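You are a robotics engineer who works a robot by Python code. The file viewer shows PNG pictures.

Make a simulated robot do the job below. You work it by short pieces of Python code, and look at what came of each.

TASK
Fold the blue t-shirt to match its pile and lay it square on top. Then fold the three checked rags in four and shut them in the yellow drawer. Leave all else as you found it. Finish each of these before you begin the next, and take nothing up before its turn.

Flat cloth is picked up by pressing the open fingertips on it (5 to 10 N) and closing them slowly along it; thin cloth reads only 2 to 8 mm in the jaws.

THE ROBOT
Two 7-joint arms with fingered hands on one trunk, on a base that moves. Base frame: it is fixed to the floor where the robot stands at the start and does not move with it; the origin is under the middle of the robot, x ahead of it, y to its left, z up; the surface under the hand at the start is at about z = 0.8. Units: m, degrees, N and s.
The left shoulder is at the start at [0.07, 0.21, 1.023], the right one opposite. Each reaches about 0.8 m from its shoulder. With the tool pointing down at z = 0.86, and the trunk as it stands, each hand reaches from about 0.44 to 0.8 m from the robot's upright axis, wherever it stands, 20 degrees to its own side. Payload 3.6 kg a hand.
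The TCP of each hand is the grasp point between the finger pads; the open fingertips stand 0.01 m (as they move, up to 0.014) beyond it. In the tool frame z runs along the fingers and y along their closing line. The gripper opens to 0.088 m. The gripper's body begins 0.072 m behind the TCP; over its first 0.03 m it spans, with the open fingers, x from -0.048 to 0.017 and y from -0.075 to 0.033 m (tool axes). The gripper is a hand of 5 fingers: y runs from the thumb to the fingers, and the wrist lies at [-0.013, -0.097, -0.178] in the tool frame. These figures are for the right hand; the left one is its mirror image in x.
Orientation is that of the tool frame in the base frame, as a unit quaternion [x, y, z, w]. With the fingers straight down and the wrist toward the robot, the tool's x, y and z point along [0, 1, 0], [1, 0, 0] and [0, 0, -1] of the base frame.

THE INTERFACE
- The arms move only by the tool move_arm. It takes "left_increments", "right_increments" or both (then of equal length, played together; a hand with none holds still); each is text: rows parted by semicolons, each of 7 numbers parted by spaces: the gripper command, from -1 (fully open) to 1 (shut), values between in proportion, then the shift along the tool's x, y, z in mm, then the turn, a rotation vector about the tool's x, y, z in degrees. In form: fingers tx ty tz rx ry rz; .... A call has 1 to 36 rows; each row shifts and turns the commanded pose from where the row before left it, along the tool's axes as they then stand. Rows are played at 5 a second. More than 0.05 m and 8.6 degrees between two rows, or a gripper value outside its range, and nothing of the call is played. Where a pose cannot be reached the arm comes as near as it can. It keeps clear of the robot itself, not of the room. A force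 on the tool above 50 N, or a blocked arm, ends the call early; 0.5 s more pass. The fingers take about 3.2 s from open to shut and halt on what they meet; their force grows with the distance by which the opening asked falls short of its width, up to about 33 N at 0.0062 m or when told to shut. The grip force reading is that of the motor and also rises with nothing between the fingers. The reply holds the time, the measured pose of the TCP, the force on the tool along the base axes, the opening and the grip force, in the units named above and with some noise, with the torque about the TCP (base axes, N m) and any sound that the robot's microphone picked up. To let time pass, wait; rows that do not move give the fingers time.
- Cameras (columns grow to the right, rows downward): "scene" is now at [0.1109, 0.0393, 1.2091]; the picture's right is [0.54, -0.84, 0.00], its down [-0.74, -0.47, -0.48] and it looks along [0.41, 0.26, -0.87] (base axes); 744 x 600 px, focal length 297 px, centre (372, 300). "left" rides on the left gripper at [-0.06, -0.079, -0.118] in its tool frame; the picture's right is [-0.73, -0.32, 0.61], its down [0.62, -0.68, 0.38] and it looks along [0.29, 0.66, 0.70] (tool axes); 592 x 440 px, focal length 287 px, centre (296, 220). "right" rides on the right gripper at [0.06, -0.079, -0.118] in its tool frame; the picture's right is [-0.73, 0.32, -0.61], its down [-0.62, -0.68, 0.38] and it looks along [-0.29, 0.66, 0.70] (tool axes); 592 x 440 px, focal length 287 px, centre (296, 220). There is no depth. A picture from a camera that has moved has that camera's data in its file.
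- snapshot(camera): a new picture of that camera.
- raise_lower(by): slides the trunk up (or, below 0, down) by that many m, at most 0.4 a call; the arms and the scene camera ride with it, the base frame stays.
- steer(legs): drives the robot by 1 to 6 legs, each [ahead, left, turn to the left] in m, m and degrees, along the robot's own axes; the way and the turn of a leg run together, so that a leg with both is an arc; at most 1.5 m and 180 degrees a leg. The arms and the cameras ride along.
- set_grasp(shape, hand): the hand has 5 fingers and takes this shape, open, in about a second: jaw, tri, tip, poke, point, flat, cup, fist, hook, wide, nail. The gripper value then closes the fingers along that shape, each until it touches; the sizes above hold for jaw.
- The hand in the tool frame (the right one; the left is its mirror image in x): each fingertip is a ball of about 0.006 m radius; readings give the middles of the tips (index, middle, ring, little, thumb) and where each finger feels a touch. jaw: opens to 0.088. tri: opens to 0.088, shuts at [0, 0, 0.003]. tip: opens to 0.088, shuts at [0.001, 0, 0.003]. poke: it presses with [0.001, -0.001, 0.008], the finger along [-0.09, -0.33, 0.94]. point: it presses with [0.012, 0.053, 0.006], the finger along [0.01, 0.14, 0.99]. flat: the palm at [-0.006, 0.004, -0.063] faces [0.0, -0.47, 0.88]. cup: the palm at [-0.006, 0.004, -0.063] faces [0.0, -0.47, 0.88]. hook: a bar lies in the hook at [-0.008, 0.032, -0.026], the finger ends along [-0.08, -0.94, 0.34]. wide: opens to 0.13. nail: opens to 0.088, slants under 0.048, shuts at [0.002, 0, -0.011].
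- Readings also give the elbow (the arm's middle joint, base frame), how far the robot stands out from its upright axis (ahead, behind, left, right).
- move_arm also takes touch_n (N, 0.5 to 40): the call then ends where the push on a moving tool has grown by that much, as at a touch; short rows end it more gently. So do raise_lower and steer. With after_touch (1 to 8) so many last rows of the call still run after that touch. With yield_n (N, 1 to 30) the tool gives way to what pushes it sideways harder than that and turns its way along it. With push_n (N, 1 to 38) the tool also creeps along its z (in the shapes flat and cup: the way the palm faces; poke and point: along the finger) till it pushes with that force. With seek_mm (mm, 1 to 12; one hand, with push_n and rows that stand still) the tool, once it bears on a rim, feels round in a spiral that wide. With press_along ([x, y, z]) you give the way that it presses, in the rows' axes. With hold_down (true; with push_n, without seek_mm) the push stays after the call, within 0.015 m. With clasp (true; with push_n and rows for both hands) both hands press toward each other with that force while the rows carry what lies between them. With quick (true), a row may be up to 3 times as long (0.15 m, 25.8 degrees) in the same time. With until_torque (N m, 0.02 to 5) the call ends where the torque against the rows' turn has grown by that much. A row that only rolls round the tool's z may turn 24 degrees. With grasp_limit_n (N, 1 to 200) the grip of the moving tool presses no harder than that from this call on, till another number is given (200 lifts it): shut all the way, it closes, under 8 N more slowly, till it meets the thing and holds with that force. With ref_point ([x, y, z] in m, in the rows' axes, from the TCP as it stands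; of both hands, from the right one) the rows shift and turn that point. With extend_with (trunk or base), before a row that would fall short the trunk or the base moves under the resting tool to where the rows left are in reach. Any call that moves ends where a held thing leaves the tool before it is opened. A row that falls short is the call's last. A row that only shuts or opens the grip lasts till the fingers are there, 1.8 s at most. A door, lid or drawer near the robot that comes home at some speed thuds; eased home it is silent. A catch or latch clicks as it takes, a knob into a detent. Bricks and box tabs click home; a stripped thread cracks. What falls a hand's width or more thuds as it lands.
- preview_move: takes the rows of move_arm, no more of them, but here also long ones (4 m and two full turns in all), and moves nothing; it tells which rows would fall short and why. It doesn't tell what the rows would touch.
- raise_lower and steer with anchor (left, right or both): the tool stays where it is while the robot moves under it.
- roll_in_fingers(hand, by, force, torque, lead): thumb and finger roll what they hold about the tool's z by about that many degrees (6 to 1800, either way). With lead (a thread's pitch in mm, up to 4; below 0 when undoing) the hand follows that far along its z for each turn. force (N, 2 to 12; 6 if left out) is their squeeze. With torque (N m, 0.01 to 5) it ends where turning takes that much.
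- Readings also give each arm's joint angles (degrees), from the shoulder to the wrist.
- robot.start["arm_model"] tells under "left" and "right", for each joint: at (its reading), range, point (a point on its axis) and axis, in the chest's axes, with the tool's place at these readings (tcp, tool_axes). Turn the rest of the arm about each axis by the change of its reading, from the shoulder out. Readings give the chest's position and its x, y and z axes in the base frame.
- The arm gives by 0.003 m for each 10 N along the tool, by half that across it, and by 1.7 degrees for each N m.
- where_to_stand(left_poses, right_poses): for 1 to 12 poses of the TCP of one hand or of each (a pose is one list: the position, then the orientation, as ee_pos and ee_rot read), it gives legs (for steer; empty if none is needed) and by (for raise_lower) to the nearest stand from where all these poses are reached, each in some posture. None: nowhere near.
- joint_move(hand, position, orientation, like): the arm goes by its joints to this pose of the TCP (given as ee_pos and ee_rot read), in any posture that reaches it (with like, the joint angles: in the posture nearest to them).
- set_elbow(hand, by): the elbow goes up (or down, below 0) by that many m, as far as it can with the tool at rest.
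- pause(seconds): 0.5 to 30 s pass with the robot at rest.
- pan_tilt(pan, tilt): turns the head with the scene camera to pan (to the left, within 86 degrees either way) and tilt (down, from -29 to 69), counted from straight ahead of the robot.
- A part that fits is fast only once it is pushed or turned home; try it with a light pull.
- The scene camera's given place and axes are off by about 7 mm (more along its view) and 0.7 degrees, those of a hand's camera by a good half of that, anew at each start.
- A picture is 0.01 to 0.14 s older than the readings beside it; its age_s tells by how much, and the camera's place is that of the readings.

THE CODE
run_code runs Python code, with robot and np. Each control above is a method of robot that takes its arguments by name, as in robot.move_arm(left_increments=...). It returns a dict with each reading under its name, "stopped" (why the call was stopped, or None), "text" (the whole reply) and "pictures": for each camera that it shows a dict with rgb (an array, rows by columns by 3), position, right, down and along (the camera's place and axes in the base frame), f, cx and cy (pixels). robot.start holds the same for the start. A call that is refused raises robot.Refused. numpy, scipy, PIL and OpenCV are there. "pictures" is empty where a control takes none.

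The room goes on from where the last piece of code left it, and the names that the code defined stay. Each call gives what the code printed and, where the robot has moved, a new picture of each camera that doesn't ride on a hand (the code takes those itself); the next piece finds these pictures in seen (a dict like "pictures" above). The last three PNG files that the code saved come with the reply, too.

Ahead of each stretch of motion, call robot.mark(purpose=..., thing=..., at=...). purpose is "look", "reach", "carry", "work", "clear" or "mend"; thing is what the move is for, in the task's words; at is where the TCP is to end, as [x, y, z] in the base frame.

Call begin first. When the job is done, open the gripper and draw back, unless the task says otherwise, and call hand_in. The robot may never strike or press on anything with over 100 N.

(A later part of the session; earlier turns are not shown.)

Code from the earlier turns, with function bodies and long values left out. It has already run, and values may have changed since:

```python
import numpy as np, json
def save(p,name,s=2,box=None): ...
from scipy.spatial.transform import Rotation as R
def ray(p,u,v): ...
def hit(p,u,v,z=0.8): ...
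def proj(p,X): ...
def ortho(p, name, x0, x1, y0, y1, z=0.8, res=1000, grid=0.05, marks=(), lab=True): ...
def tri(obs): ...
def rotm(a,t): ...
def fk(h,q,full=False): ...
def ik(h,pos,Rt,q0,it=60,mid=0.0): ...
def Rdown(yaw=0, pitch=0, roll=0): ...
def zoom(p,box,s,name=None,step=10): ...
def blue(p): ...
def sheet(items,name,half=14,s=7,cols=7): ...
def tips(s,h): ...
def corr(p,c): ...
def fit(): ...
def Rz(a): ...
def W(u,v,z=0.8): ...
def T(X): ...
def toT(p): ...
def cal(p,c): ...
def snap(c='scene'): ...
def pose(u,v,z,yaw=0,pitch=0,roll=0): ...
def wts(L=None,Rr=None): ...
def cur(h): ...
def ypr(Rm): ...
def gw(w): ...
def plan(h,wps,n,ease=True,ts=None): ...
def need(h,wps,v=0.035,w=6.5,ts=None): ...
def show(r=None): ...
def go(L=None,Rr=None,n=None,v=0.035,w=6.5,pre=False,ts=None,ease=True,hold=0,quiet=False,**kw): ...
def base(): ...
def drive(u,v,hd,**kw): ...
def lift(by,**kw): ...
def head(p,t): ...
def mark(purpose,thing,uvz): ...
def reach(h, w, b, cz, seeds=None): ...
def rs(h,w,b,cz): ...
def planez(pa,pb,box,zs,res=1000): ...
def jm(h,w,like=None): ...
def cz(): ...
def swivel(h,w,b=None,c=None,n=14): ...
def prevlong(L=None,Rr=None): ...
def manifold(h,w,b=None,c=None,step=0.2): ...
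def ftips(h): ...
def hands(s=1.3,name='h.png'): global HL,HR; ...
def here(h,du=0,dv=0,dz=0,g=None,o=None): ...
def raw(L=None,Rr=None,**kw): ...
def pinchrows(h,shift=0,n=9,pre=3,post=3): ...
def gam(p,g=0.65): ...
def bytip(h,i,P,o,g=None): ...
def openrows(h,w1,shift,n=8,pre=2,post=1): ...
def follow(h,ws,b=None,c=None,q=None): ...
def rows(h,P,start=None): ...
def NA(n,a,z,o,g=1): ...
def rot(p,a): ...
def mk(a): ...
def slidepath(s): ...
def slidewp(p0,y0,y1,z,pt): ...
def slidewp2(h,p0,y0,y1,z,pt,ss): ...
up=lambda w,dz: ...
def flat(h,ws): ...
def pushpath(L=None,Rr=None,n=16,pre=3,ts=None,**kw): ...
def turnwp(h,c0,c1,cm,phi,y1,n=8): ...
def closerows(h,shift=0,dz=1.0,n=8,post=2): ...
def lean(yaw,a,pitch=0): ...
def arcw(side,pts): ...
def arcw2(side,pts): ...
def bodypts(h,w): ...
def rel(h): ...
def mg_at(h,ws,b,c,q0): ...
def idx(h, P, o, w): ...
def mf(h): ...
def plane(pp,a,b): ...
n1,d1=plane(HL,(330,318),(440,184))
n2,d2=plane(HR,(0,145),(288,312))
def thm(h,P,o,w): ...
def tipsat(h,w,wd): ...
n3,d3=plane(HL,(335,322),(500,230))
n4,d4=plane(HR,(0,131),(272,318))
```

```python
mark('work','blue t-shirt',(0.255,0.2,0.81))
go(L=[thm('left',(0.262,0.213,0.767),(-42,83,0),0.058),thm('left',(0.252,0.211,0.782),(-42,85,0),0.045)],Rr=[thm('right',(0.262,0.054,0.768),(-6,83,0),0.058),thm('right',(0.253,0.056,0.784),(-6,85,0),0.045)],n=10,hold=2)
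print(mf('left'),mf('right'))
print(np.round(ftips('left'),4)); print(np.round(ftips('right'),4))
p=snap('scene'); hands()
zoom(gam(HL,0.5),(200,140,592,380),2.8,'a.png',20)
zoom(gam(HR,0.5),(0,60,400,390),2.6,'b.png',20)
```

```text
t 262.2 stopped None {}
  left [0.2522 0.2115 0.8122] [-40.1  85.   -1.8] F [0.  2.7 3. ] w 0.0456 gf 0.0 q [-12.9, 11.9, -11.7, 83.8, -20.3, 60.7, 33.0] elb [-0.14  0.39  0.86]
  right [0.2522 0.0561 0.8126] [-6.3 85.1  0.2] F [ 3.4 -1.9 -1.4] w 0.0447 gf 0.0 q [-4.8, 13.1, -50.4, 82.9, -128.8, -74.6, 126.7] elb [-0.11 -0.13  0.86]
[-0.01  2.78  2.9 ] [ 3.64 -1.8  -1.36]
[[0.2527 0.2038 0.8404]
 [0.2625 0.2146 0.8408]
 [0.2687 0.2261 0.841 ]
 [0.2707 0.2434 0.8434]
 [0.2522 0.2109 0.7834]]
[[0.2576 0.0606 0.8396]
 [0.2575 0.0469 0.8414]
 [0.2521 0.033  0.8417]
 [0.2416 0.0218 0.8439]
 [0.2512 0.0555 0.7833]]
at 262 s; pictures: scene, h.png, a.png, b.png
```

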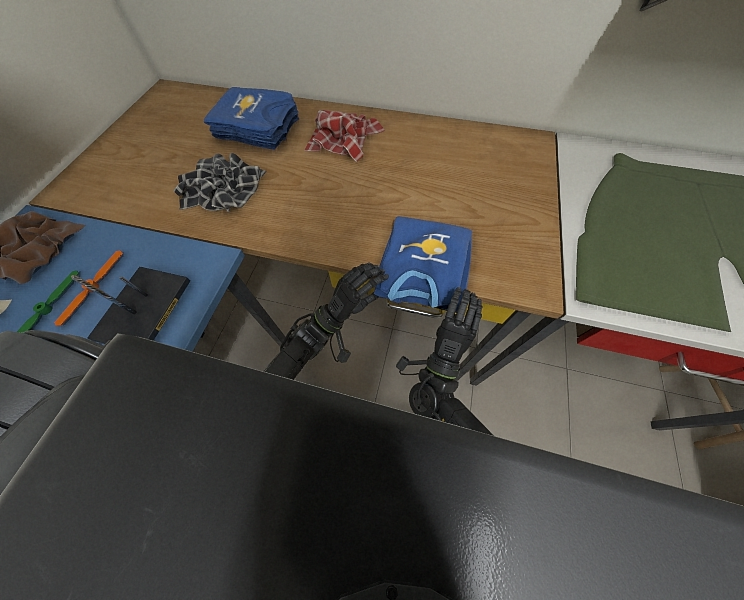

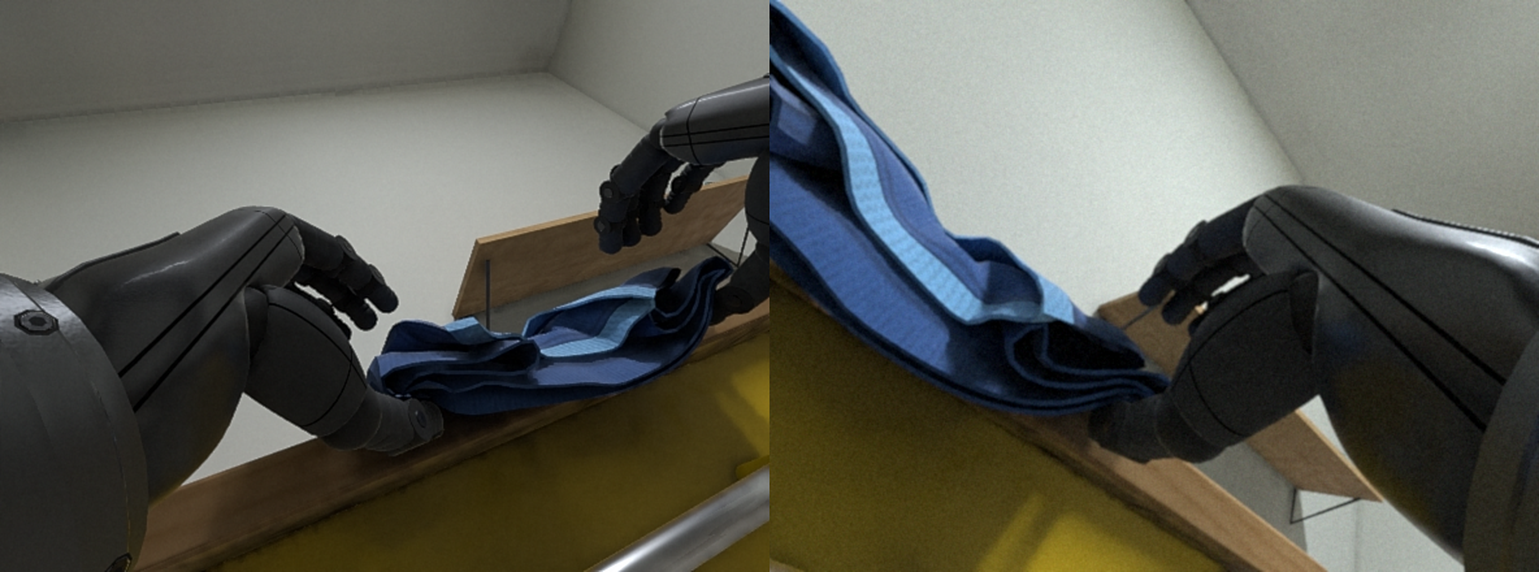

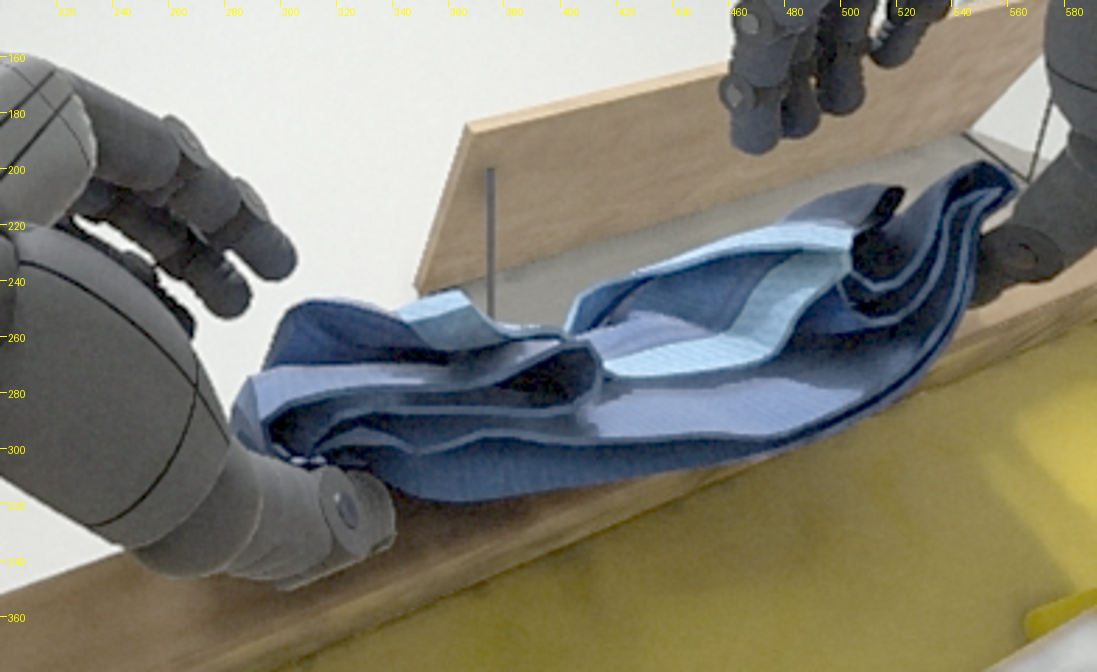

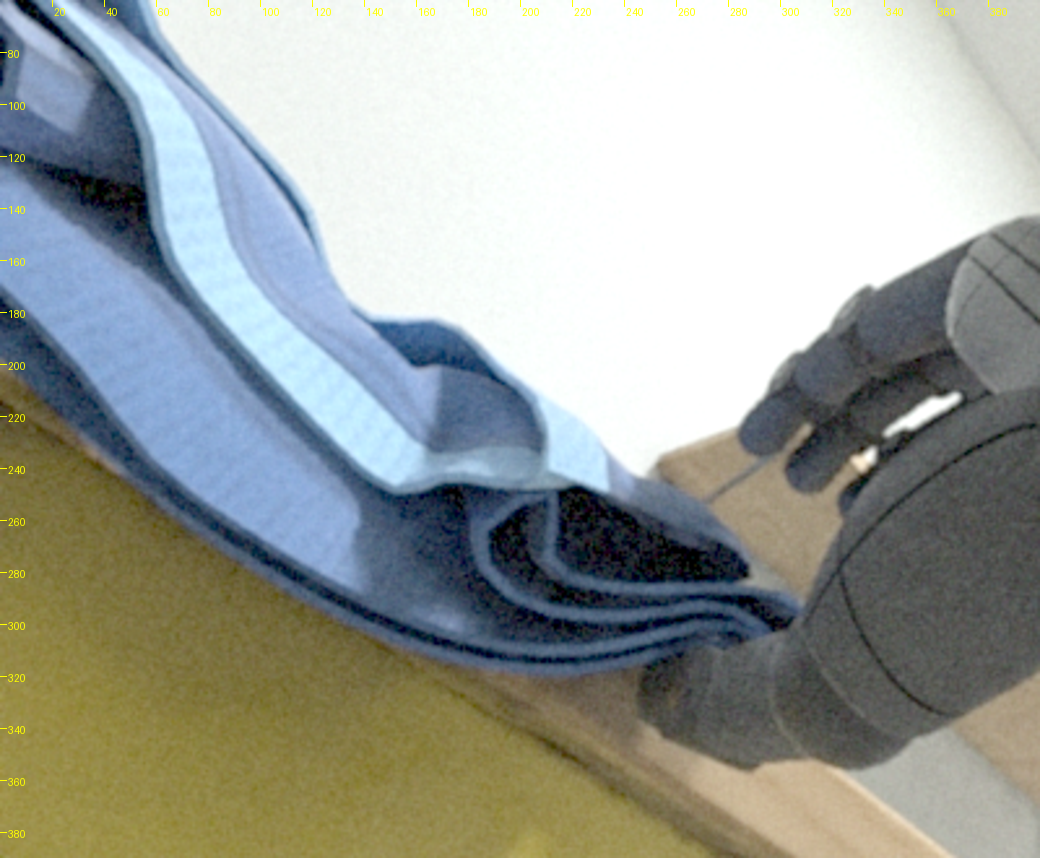

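```python
go(L=[thm('left',(0.250,0.209,0.795),(-42,85,0),0.040),thm('left',(0.260,0.197,0.803),(-42,84,0),0.036)],Rr=[thm('right',(0.252,0.06,0.796),(-8,85,0),0.040),thm('right',(0.262,0.073,0.803),(-10,82,0),0.036)],n=9,hold=2)
print(np.round(ftips('left'),4)); print(np.round(ftips('right'),4))
p=snap('scene'); hands()
zoom(gam(HL,0.5),(200,140,592,380),2.8,'a.png',20)
zoom(gam(HR,0.5),(0,60,400,390),2.6,'b.png',20)
```

```text
t 264.5 stopped None {}
  left [0.2595 0.1969 0.8281] [-42.2  83.9  -0.2] F [0.3 2.7 3.3] w 0.0363 gf 0.1 q [-12.7, 12.1, -13.2, 88.3, -21.4, 55.2, 34.3] elb [-0.14  0.39  0.86]
  right [0.2622 0.0733 0.8279] [-9.8 82.1  0. ] F [ 2.9 -1.9 -1.4] w 0.036 gf 0.0 q [-5.2, 9.0, -49.2, 85.8, -126.2, -71.4, 119.3] elb [-0.11 -0.11  0.86]
[[0.2596 0.1892 0.8513]
 [0.2699 0.2003 0.8519]
 [0.277  0.2119 0.8531]
 [0.2779 0.228  0.8541]
 [0.2601 0.1964 0.8031]]
[[0.2688 0.0772 0.851 ]
 [0.2672 0.0628 0.851 ]
 [0.2615 0.0504 0.8513]
 [0.2499 0.0398 0.8539]
 [0.2612 0.0731 0.8034]]
at 265 s; pictures: scene, h.png, a.png, b.png
```

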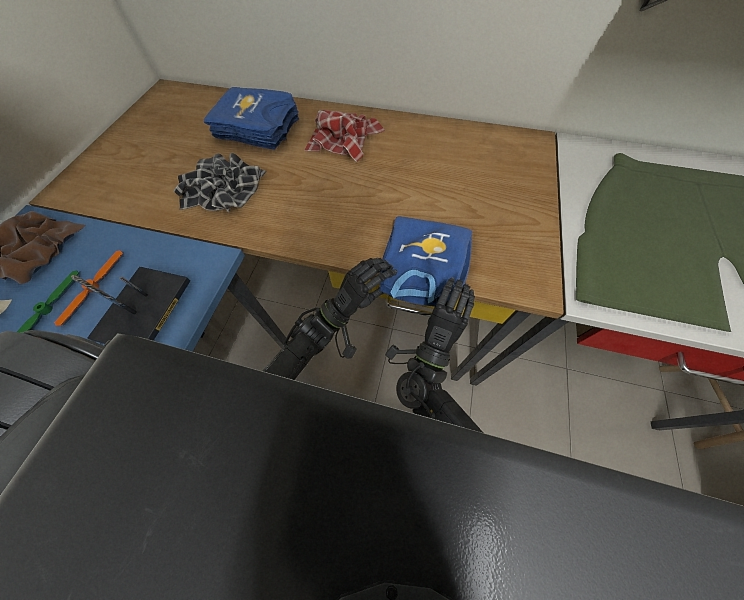

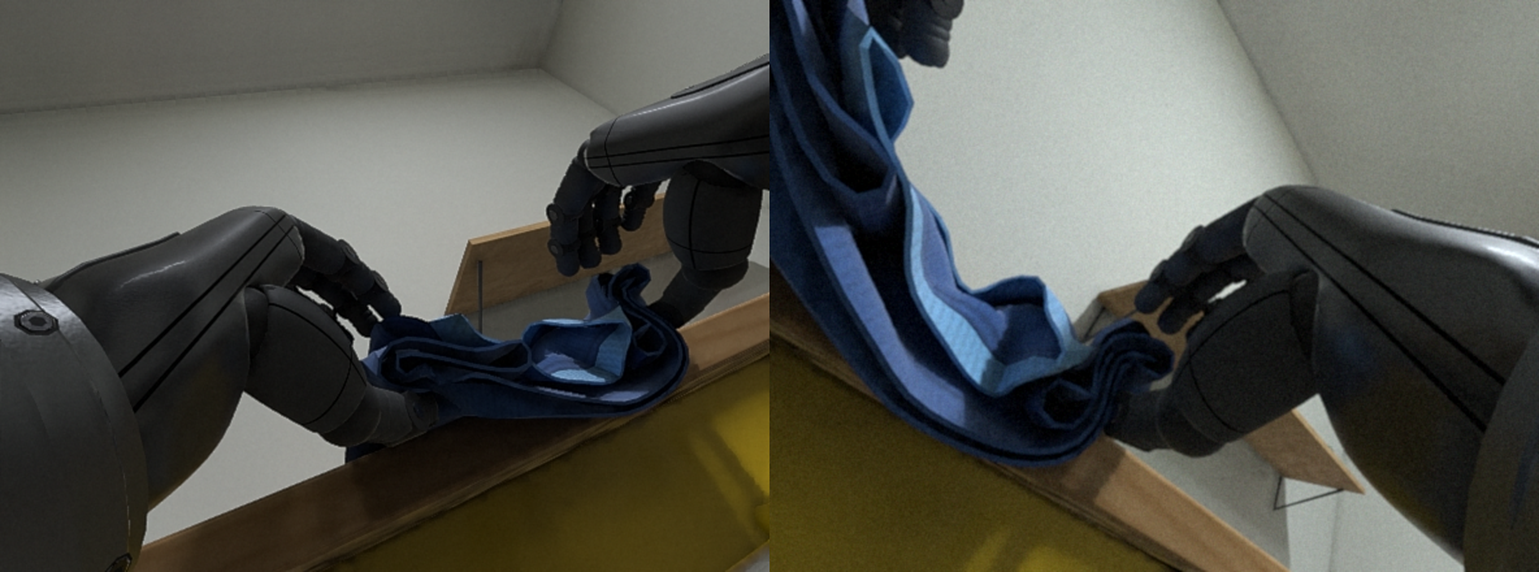

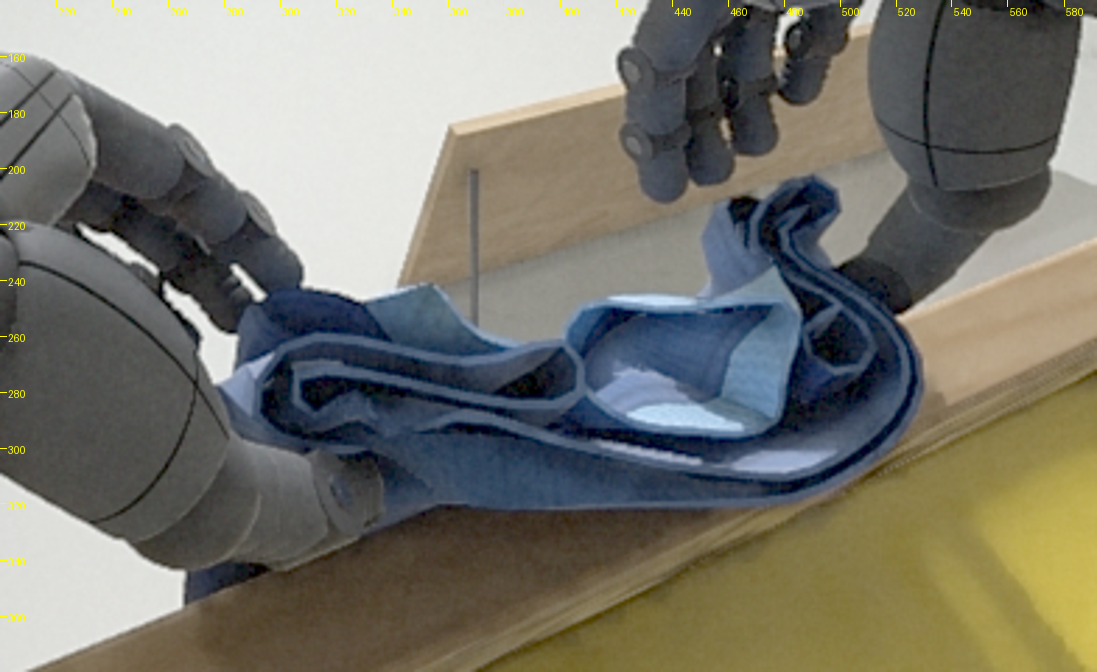

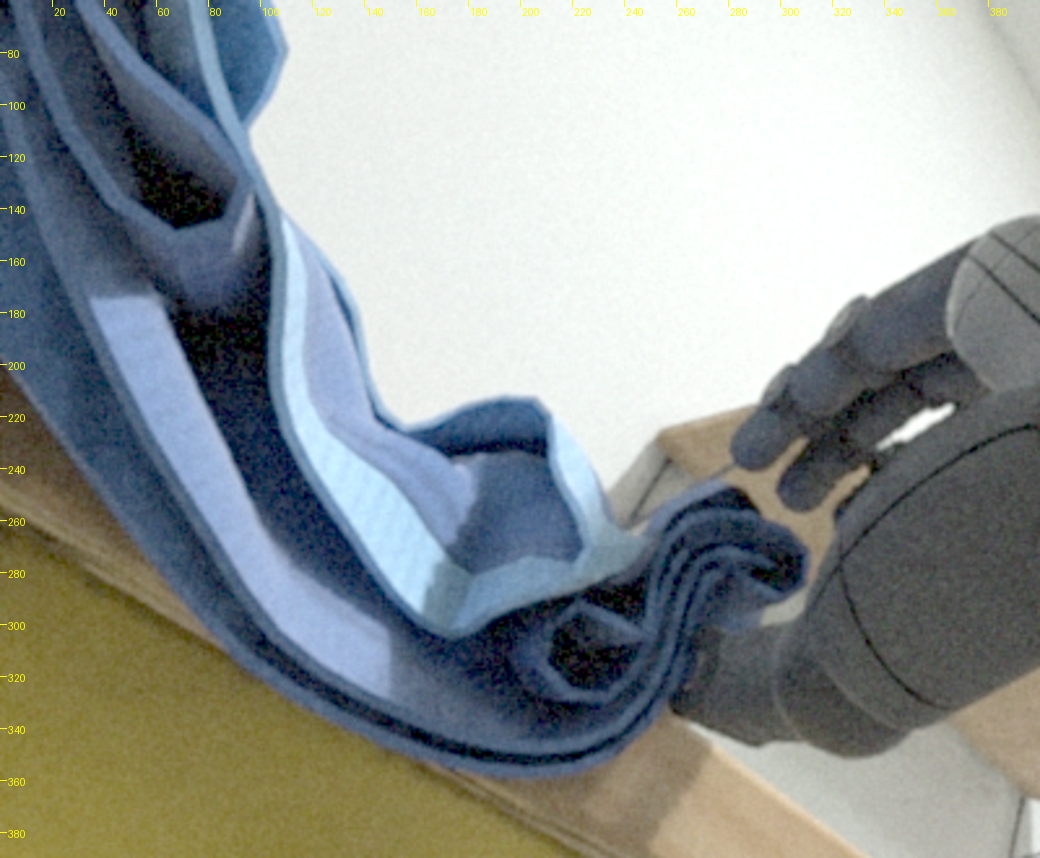

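```python
for nm,ob in {'R shoulder end':[(HL,467,212),(HR,285,250)],'R hem corner':[(HL,497,207),(HR,308,278)],'R collar':[(HL,477,237),(HR,245,270)],'sag':[(HL,490,317),(HR,150,355)],'L collar':[(HL,353,242),(HR,72,22)]}.items():
    X,e=tri(ob); print(nm,np.round(X,3),e)
zoom(p,(350,240,490,330),7,'s.png')
ortho(p,'o.png',0.18,0.52,-0.03,0.31,0.825,res=2500,grid=0.02,marks=[]);
```

```text
R shoulder end [0.248 0.088 0.826] [array([0.4, 1.6]), array([ 1.7, -1.4])]
R hem corner [0.242 0.074 0.82 ] [array([0.3, 1.4]), array([ 1.5, -1.2])]
R collar [0.244 0.102 0.806] [array([1.8, 3.7]), array([ 3.8, -4.3])]
sag [0.271 0.105 0.769] [array([6.9, 6.4]), array([  5.8, -11.5])]
L collar [0.22  0.184 0.813] [array([0.7, 3. ]), array([ 4.8, -3.3])]
at 265 s; pictures: s.png, o.png
```

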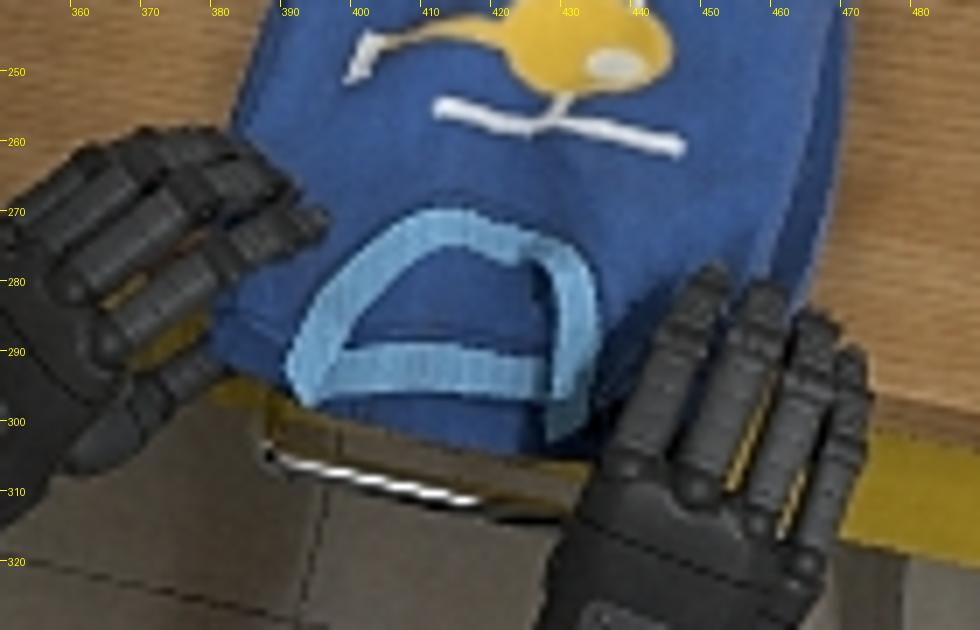

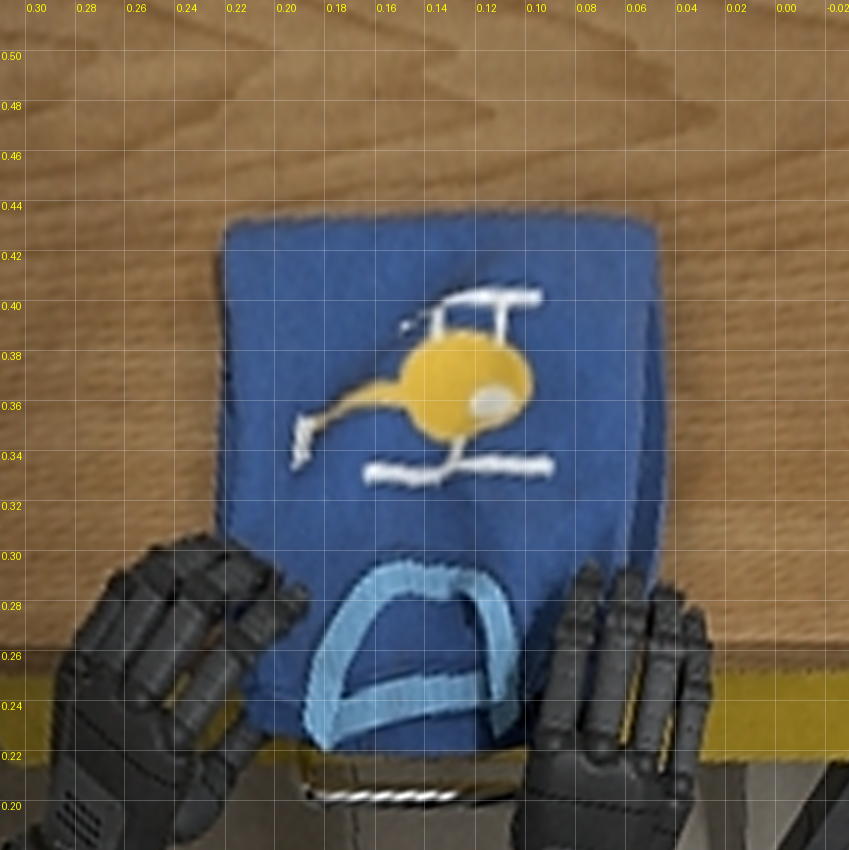

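```python
Lw=[thm('left',(0.260,0.197,0.803),(-42,84,0),0.008),thm('left',(0.260,0.197,0.803),(-42,84,0),0.008),thm('left',(0.257,0.209,0.814),(-42,84,0),0.008)]
Lw=[(*w[:6],1.0) for w in Lw]
Rw=[thm('right',(0.253,0.057,0.792),(-8,84,0),0.042),thm('right',(0.256,0.054,0.772),(-8,82,0),0.056),thm('right',(0.261,0.056,0.757),(-8,81,0),0.066)]
go(L=Lw,Rr=Rw,n=16,ts=[0.5,0.7,1.0],ease=False,hold=2)
print(np.round(ftips('left'),4)); print(np.round(ftips('right'),4))
p=snap('scene'); hands()
zoom(gam(HL,0.5),(200,140,592,380),2.8,'a.png',20)
zoom(gam(HR,0.5),(0,0,400,390),2.4,'b.png',20)
```

```text
t 270.0 stopped None {}
  left [0.2552 0.2101 0.8261] [-45.   84.1   3.1] F [0.6 2.  3.1] w 0.0 gf 33.7 q [-13.4, 13.9, -13.1, 88.0, -18.9, 56.5, 32.8] elb [-0.14  0.4   0.87]
  right [0.2644 0.0556 0.7962] [-8.2 80.9  0.2] F [ 3.3 -1.5 -1.1] w 0.0651 gf 0.0 q [-4.0, 11.3, -49.6, 80.7, -125.2, -72.9, 125.3] elb [-0.1  -0.13  0.86]
[[0.2551 0.2013 0.8332]
 [0.2661 0.2177 0.8295]
 [0.2704 0.227  0.8261]
 [0.2727 0.2439 0.8269]
 [0.2559 0.2078 0.8161]]
[[0.2741 0.0602 0.8335]
 [0.2725 0.0454 0.8344]
 [0.2665 0.0318 0.8348]
 [0.2554 0.0217 0.8347]
 [0.2598 0.0568 0.7574]]
at 270 s; pictures: scene, h.png, a.png, b.png
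```

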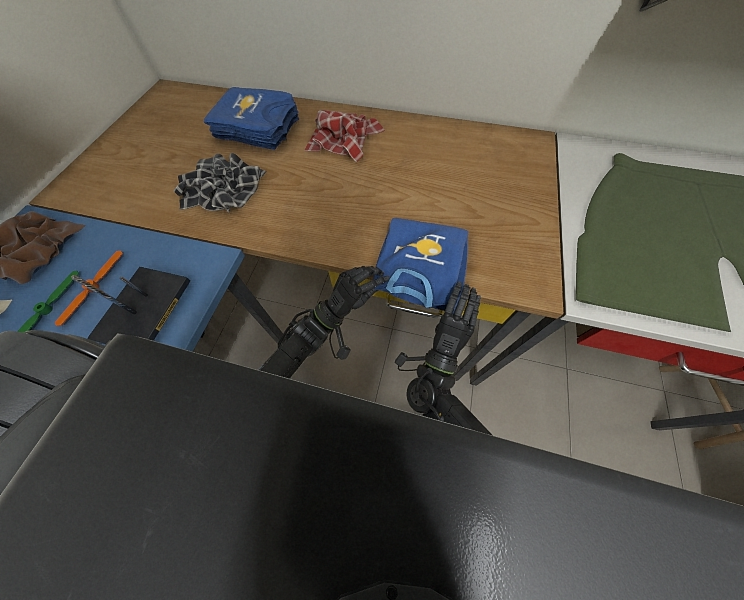

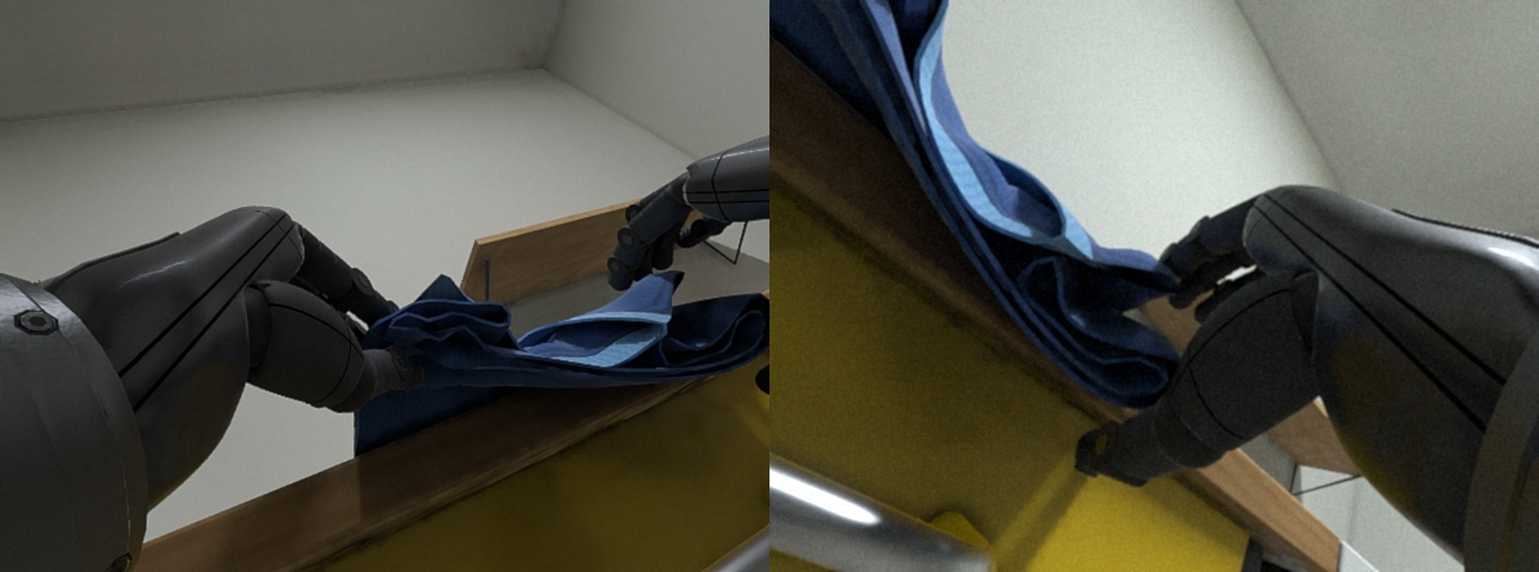

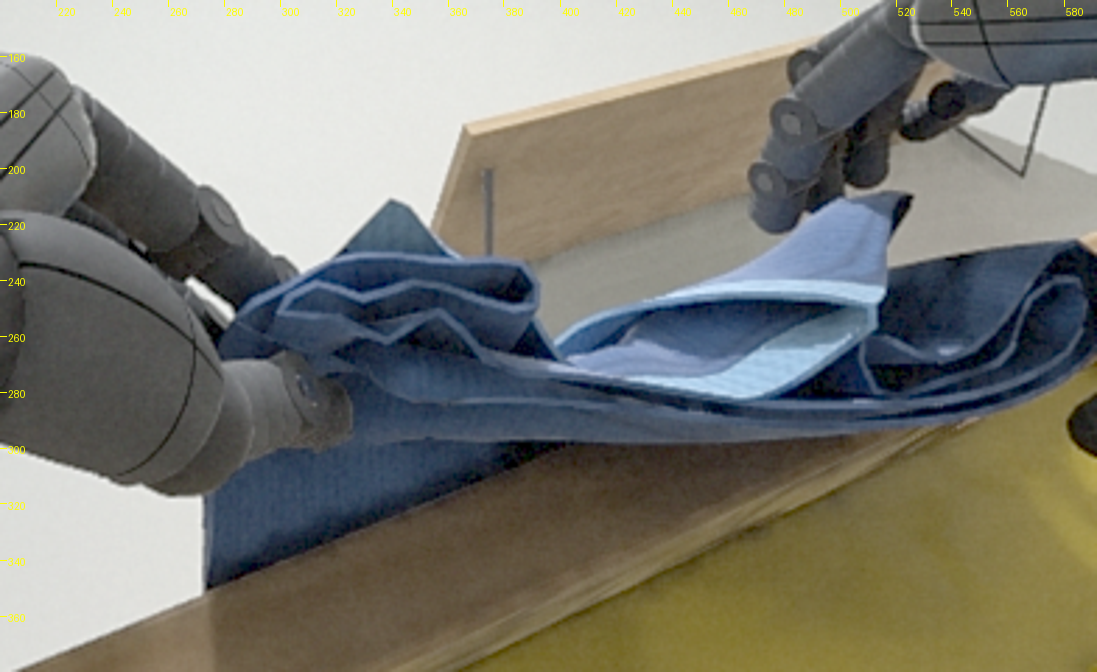

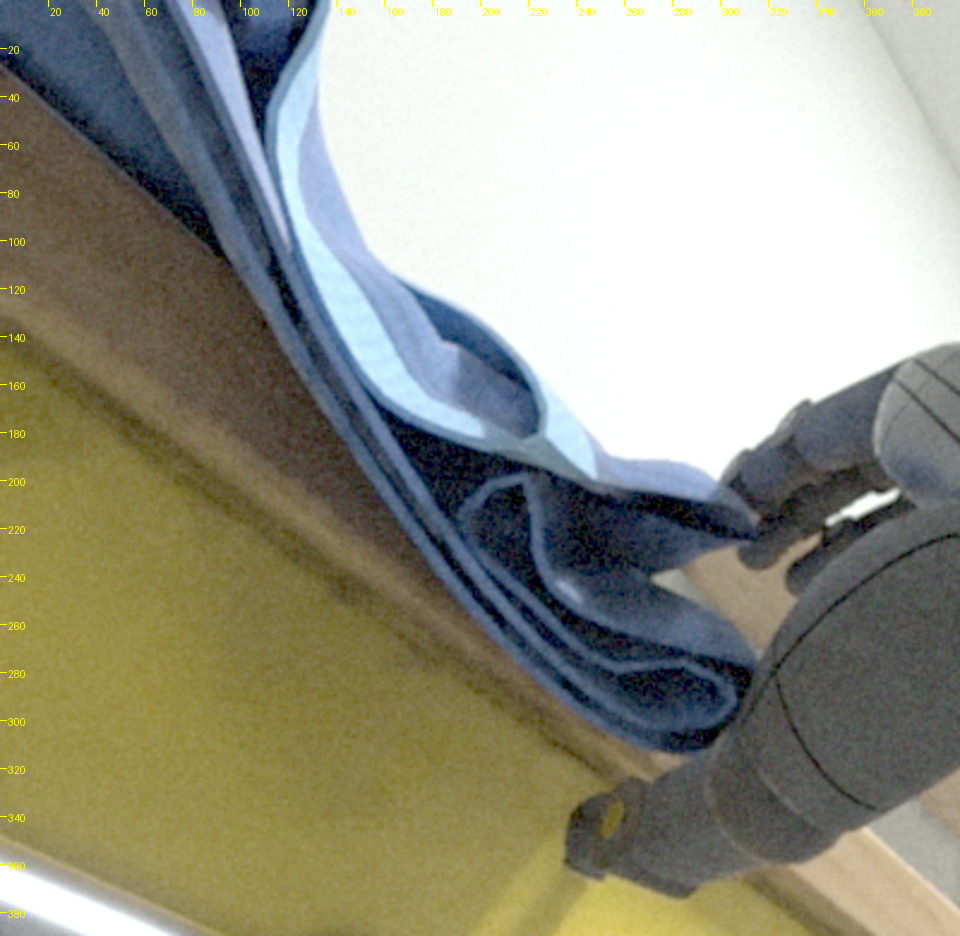

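```python
for nm,ob in {'R shoulder end':[(HL,525,210),(HR,315,222)],'R hem corner':[(HL,590,232),(HR,316,282)],'R collar':[(HL,514,245),(HR,248,200)],'R collar tip':[(HL,514,257),(HR,222,185)],'flap':[(HL,508,262),(HR,218,197)]}.items():
    X,e=tri(ob); print(nm,np.round(X,3),e)
n3,d3=plane(HL,(530,293),(565,283)); n4,d4=plane(HR,(215,276),(255,304))
for v in (0.07,0.09,0.11):
  for u in (0.24,0.255,0.27):
    print(v,u,round((d3-n3[0]*u-n3[1]*v)/n3[2],3),round((d4-n4[0]*u-n4[1]*v)/n4[2],3))
ortho(p,'o.png',0.18,0.52,-0.03,0.31,0.82,res=2500,grid=0.02,marks=[]);
```

```text
R shoulder end [0.242 0.067 0.812] [array([-0.1,  0.8]), array([ 0.9, -0.5])]
R hem corner [0.233 0.06  0.783] [array([0. , 0.6]), array([ 0.7, -0.4])]
R collar [0.239 0.101 0.793] [array([0.1, 1.2]), array([ 1.5, -0.9])]
R collar tip [0.234 0.113 0.786] [array([0. , 0.3]), array([ 0.4, -0.2])]
flap [0.242 0.11  0.787] [array([0.3, 1.3]), array([ 1.6, -1. ])]
0.07 0.24 0.765 0.763
0.07 0.255 0.768 0.767
0.07 0.27 0.772 0.771
0.09 0.24 0.767 0.762
0.09 0.255 0.771 0.766
0.09 0.27 0.774 0.77
0.11 0.24 0.769 0.761
0.11 0.255 0.773 0.765
0.11 0.27 0.776 0.77
at 270 s; pictures: o.png
```

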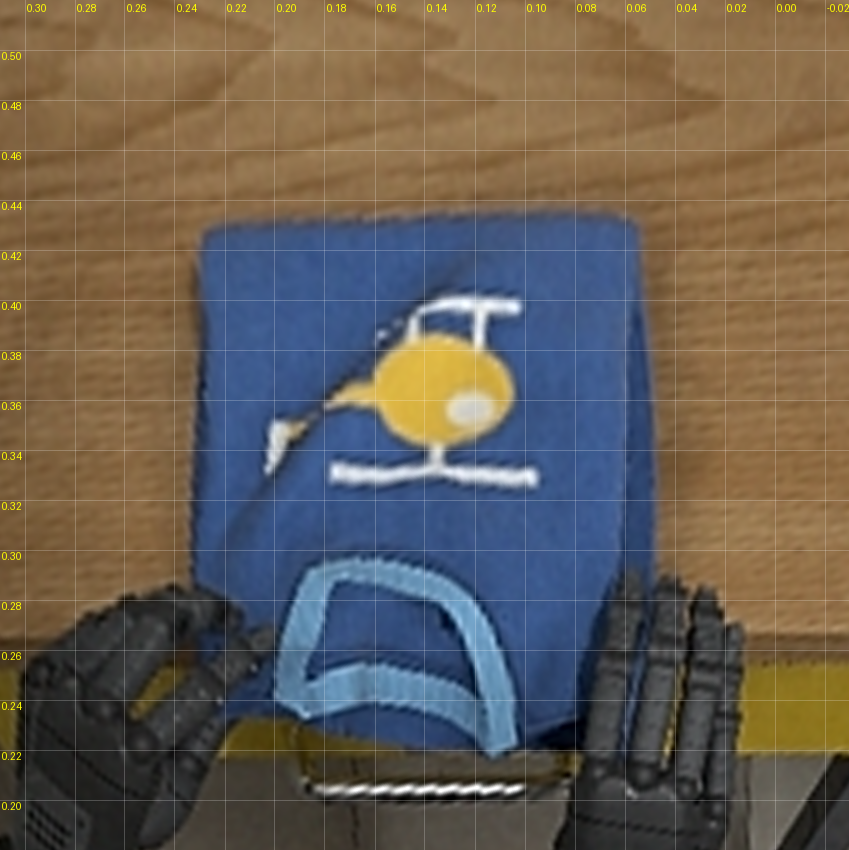

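```python
Rw=[thm('right',(0.263,0.072,0.751),(-9,81,0),0.074),thm('right',(0.264,0.088,0.753),(-10,81,0),0.074),thm('right',(0.262,0.088,0.775),(-10,82,0),0.058),thm('right',(0.257,0.087,0.792),(-10,83,0),0.045),thm('right',(0.259,0.085,0.808),(-10,83,0),0.036)]
go(Rr=Rw,n=16,hold=1)
print(np.round(ftips('left'),4)); print(np.round(ftips('right'),4))
p=snap('scene'); hands()
zoom(gam(HL,0.5),(200,100,592,380),2.8,'a.png',20)
zoom(gam(HR,0.5),(0,0,400,390),2.4,'b.png',20)
```

```text
t 273.9 stopped None {}
  left [0.2552 0.2101 0.8261] [-45.   84.1   3.1] F [0.8 2.  2.9] w 0.0 gf 33.1 q [-13.4, 14.0, -13.1, 88.1, -18.9, 56.4, 32.8] elb [-0.14  0.4   0.87]
  right [0.2589 0.0849 0.8321] [-9.1 82.9 -1.3] F [ 3.6 -1.5 -1.8] w 0.0363 gf 0.1 q [-5.0, 7.3, -49.8, 84.9, -127.5, -72.3, 118.3] elb [-0.11 -0.1   0.86]
[[0.2551 0.2013 0.8332]
 [0.2661 0.2177 0.8295]
 [0.2704 0.227  0.8261]
 [0.2727 0.2439 0.8269]
 [0.2559 0.2078 0.8161]]
[[0.2655 0.0894 0.8556]
 [0.2629 0.0754 0.8551]
 [0.2581 0.0626 0.8561]
 [0.2461 0.051  0.859 ]
 [0.2584 0.0852 0.8076]]
at 274 s; pictures: scene, h.png, a.png, b.png
```

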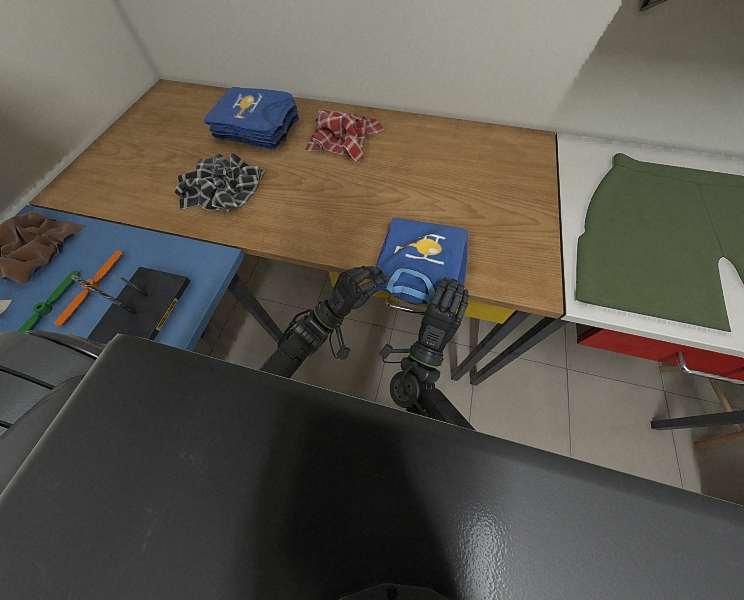

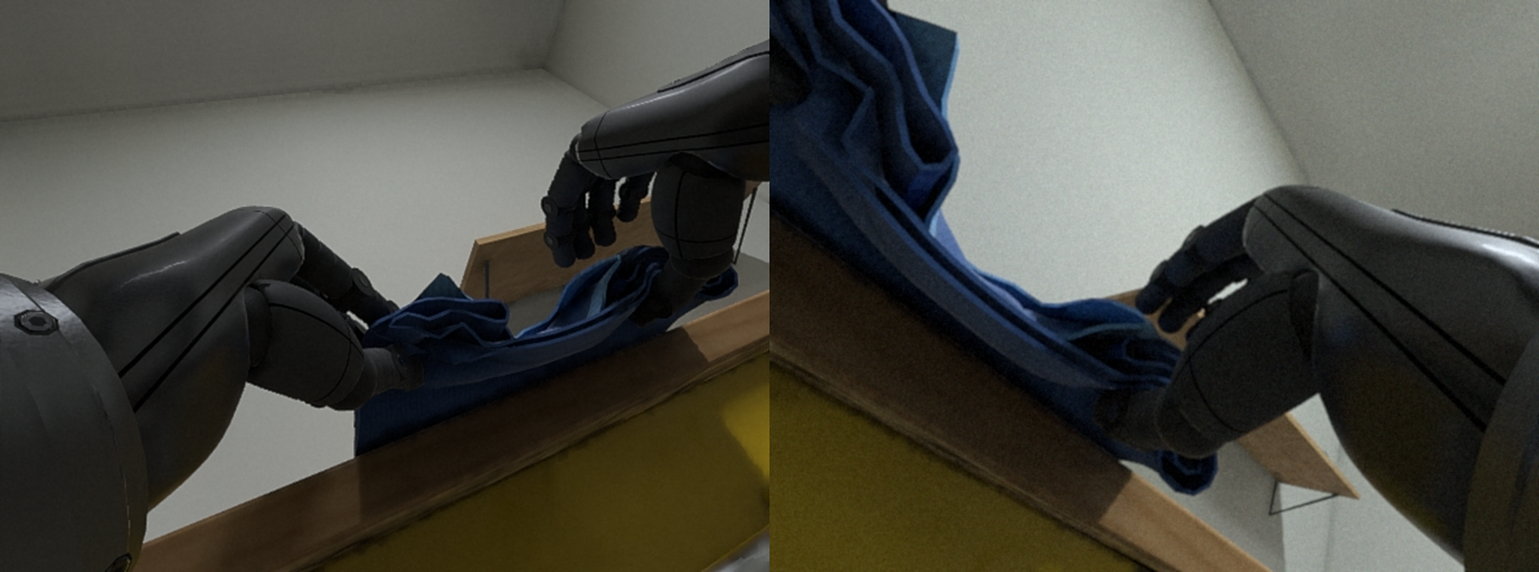

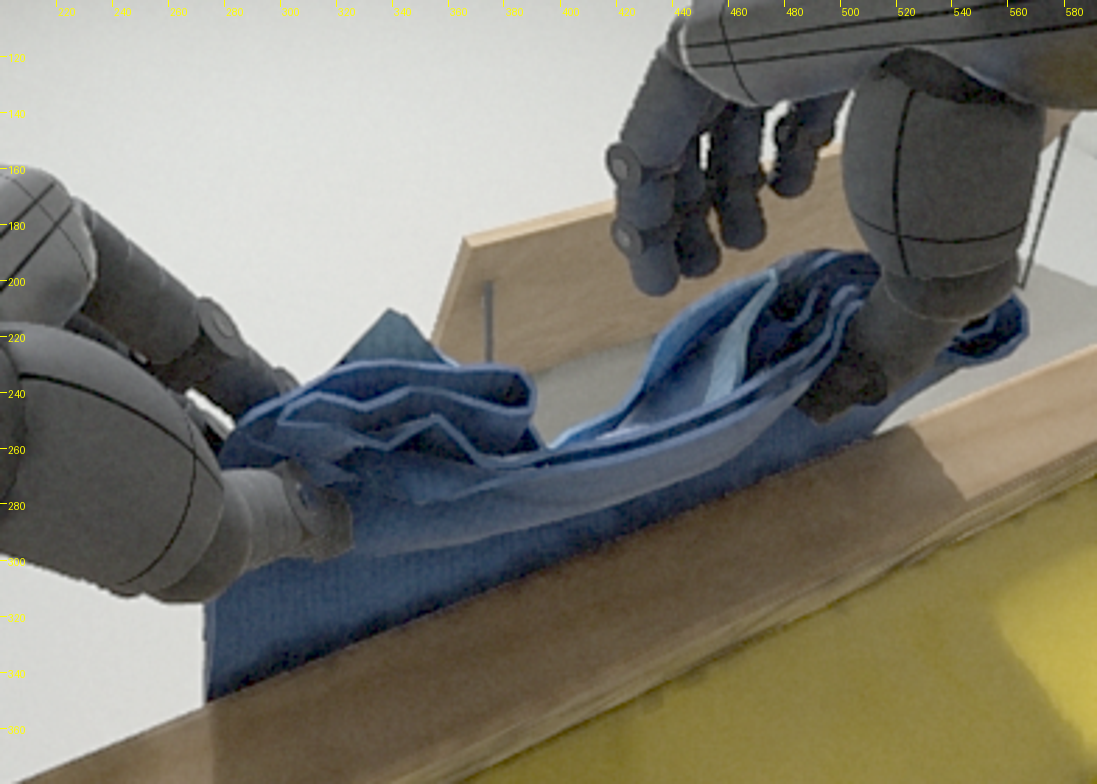

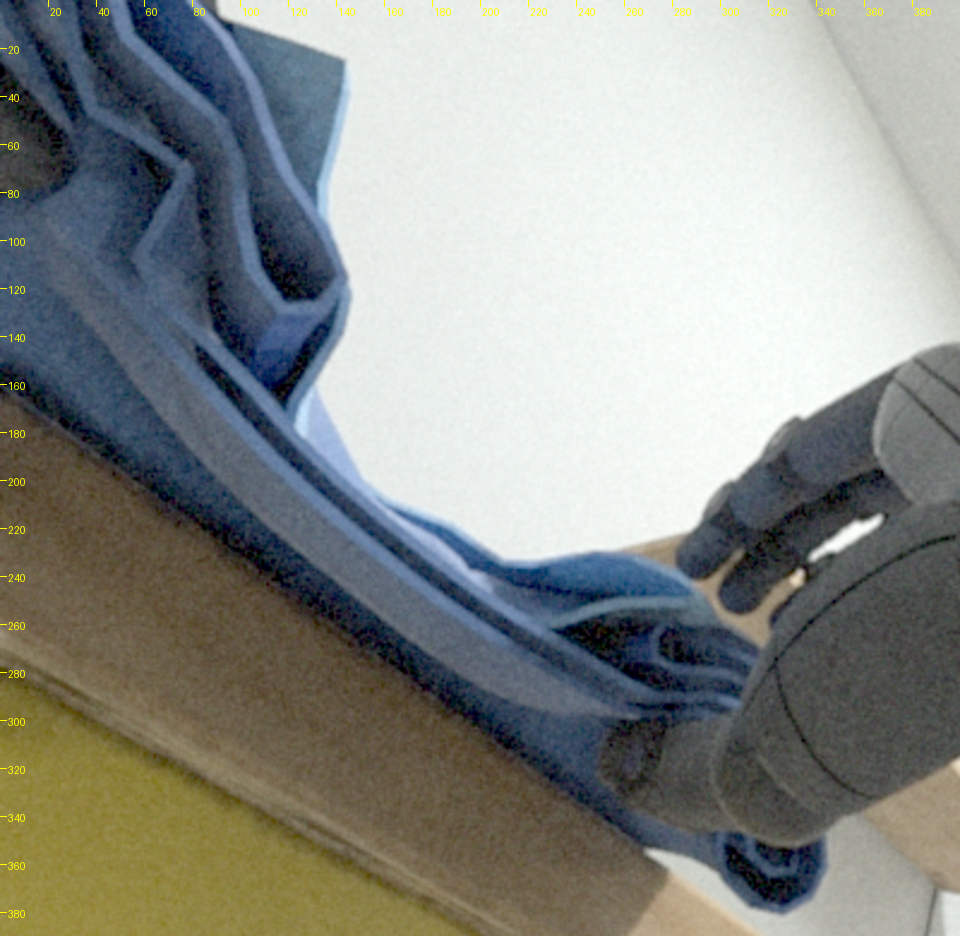

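```python
w=thm('right',(0.259,0.085,0.812),(-10,83,0),0.008)
go(Rr=[(*w[:6],1.0)],n=8,ease=False,hold=3)
print(np.round(ftips('right'),4))
mark('carry','blue t-shirt',(0.40,0.147,1.05))
def orig(o,a): return tuple(ypr(R.from_euler('y',a,degrees=True).as_matrix()@Rdown(*o)))
print(orig((-42,84,0),39),orig((-10,83,0),38))
Lw=[(0.275,0.211,0.875,-43,76,-3,1),(0.33,0.212,0.945,-45,60,-8,1),(0.385,0.212,1.0,-46,48,-10,1),(0.395,0.212,1.06,-46,46,-10,1)]
Rw=[(0.278,0.084,0.875,-11,75,0,1),(0.333,0.083,0.945,-13,58,-2,1),(0.388,0.083,1.0,-15,46,-4,1),(0.398,0.083,1.06,-15,45,-4,1)]
follow('left',Lw); follow('right',Rw)
go(L=Lw,Rr=Rw,v=0.02,pre=True)
```

```text
t 276.6 stopped None {}
  left [0.2551 0.2102 0.8261] [-45.   84.1   3.1] F [0.5 2.2 3. ] w 0.0 gf 32.9 q [-13.4, 14.0, -13.1, 88.1, -18.9, 56.4, 32.8] elb [-0.14  0.4   0.87]
  right [0.257  0.0857 0.8227] [-8.7 83.1 -1. ] F [ 4.3 -1.4 -1.4] w 0.0054 gf 33.0 q [-4.7, 7.3, -50.4, 82.7, -127.8, -73.4, 120.0] elb [-0.11 -0.1   0.86]
[[0.2621 0.0893 0.8338]
 [0.2593 0.0733 0.832 ]
 [0.2546 0.0621 0.8278]
 [0.2424 0.0518 0.8301]
 [0.2565 0.086  0.818 ]]
(np.float64(-5.819612187737764), np.float64(46.385988945538074), np.float64(-37.62322186159463)) (np.float64(-1.7177865134273562), np.float64(45.09243719392226), np.float64(-8.710151406868444))
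   left [0.275, 0.211, 0.875, -43.0, 76.0, -3.0] [-11  26 -18 102 -17  38  42] err 0.000 mg 41 elb [-0.12  0.46  0.88] wr [0.15 0.36 0.82]
   left [0.33, 0.212, 0.945, -45.0, 60.0, -8.0] [ 14  49 -36 111 -14  13  67] err 0.000 mg 32 elb [-0.02  0.55  0.96] wr [0.22 0.38 0.95]
   left [0.385, 0.212, 1.0, -46.0, 48.0, -10.0] [ 61  58 -76 107  -6   6  85] err 0.000 mg 37 elb [0.07 0.58 1.08] wr [0.28 0.38 1.04]
   left [0.395, 0.212, 1.06, -46.0, 46.0, -10.0] [ 85  59 -94 108   1   5  90] err 0.000 mg 36 elb [0.08 0.58 1.15] wr [0.29 0.38 1.11]
   right [0.278, 0.084, 0.875, -11.0, 75.0, 0.0] [  -4    8  -49   99 -113  -63  102] err 0.000 mg 18 elb [-0.11 -0.11  0.86] wr [0.08 0.11 0.83]
   right [0.333, 0.083, 0.945, -13.0, 58.0, -2.0] [  2  -2 -42 113 -79 -58  62] err 0.000 mg 21 elb [-0.07 -0.06  0.86] wr [0.13 0.12 0.96]
   right [0.388, 0.083, 1.0, -15.0, 46.0, -4.0] [ 17 -12 -35 110 -60 -69  39] err 0.000 mg 10 elb [ 0.01 -0.01  0.89] wr [0.2  0.13 1.05]
   right [0.398, 0.083, 1.06, -15.0, 45.0, -4.0] [ 25 -17 -32 111 -56 -75  29] err 0.000 mg 6 elb [0.04 0.01 0.91] wr [0.21 0.13 1.12]
18 rows: every row is in reach
left fingertips at the last pose, as now bent (base frame): [[0.353, 0.272, 1.063], [0.362, 0.288, 1.06], [0.366, 0.299, 1.058], [0.37, 0.314, 1.063], [0.346, 0.284, 1.052]]
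right fingertips at the last pose, as now bent (base frame): [[0.386, 0.157, 1.065], [0.383, 0.141, 1.065], [0.377, 0.13, 1.064], [0.368, 0.118, 1.073], [0.373, 0.154, 1.057]]
at 277 s; pictures: scene
```

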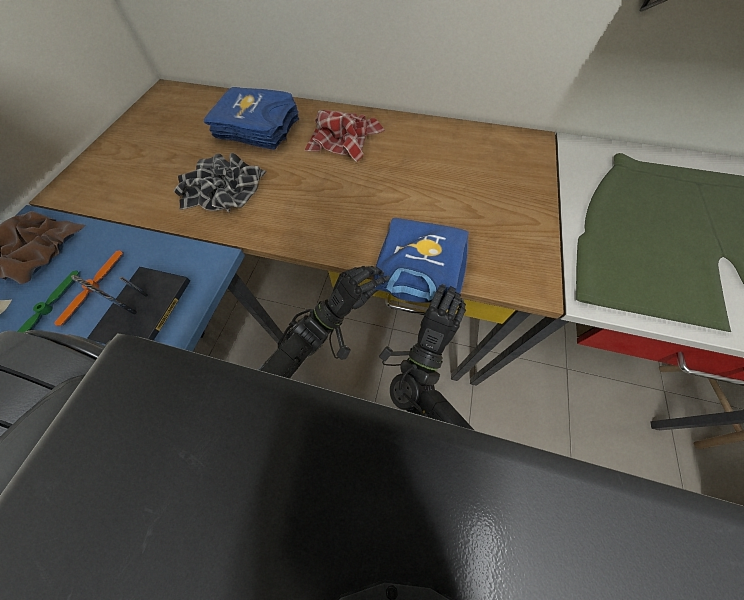

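```python
for hd in (40,44,48):
  for c in (1.11,1.164):
    b=(0.07,0.31,hd)
    L=[round(mg_at('left',[(0.643,0.785,1.05,y,45,r),(0.643,0.70,0.99,y,45,r),(0.643,0.615,0.88,y,45,r)],b,c,[80,-10,-70,40,0,-50,76])) for y,r in ((40,0),(48,-10),(56,-20),(62,-22),(70,-35),(84,-38))]
    Rr=[round(mg_at('right',[(0.769,0.785,1.05,y,45,r),(0.769,0.70,0.99,y,45,r),(0.769,0.615,0.88,y,45,r)],b,c,[79,20,-30,31,90,-40,-54])) for y,r in ((62,0),(70,0),(78,-9),(70,-9))]
    print(hd,c,'L',L,'R',Rr)
```

```text
40 1.11 L [13, 14, 13, 10, 11, 2] R [18, -21, -21, 19]
40 1.164 L [12, 12, 12, 9, 10, -5] R [10, -25, -25, 10]
44 1.11 L [9, 10, 10, 6, 8, -22] R [36, 23, 24, 37]
44 1.164 L [7, 8, 8, 4, 5, -70] R [34, 18, 19, 34]
48 1.11 L [5, 5, 5, 2, 3, -78] R [45, 38, 38, 45]
48 1.164 L [2, 2, 3, -15, 0, -162] R [44, 36, 36, 44]
at 277 s; pictures: none, as the robot has not moved
```

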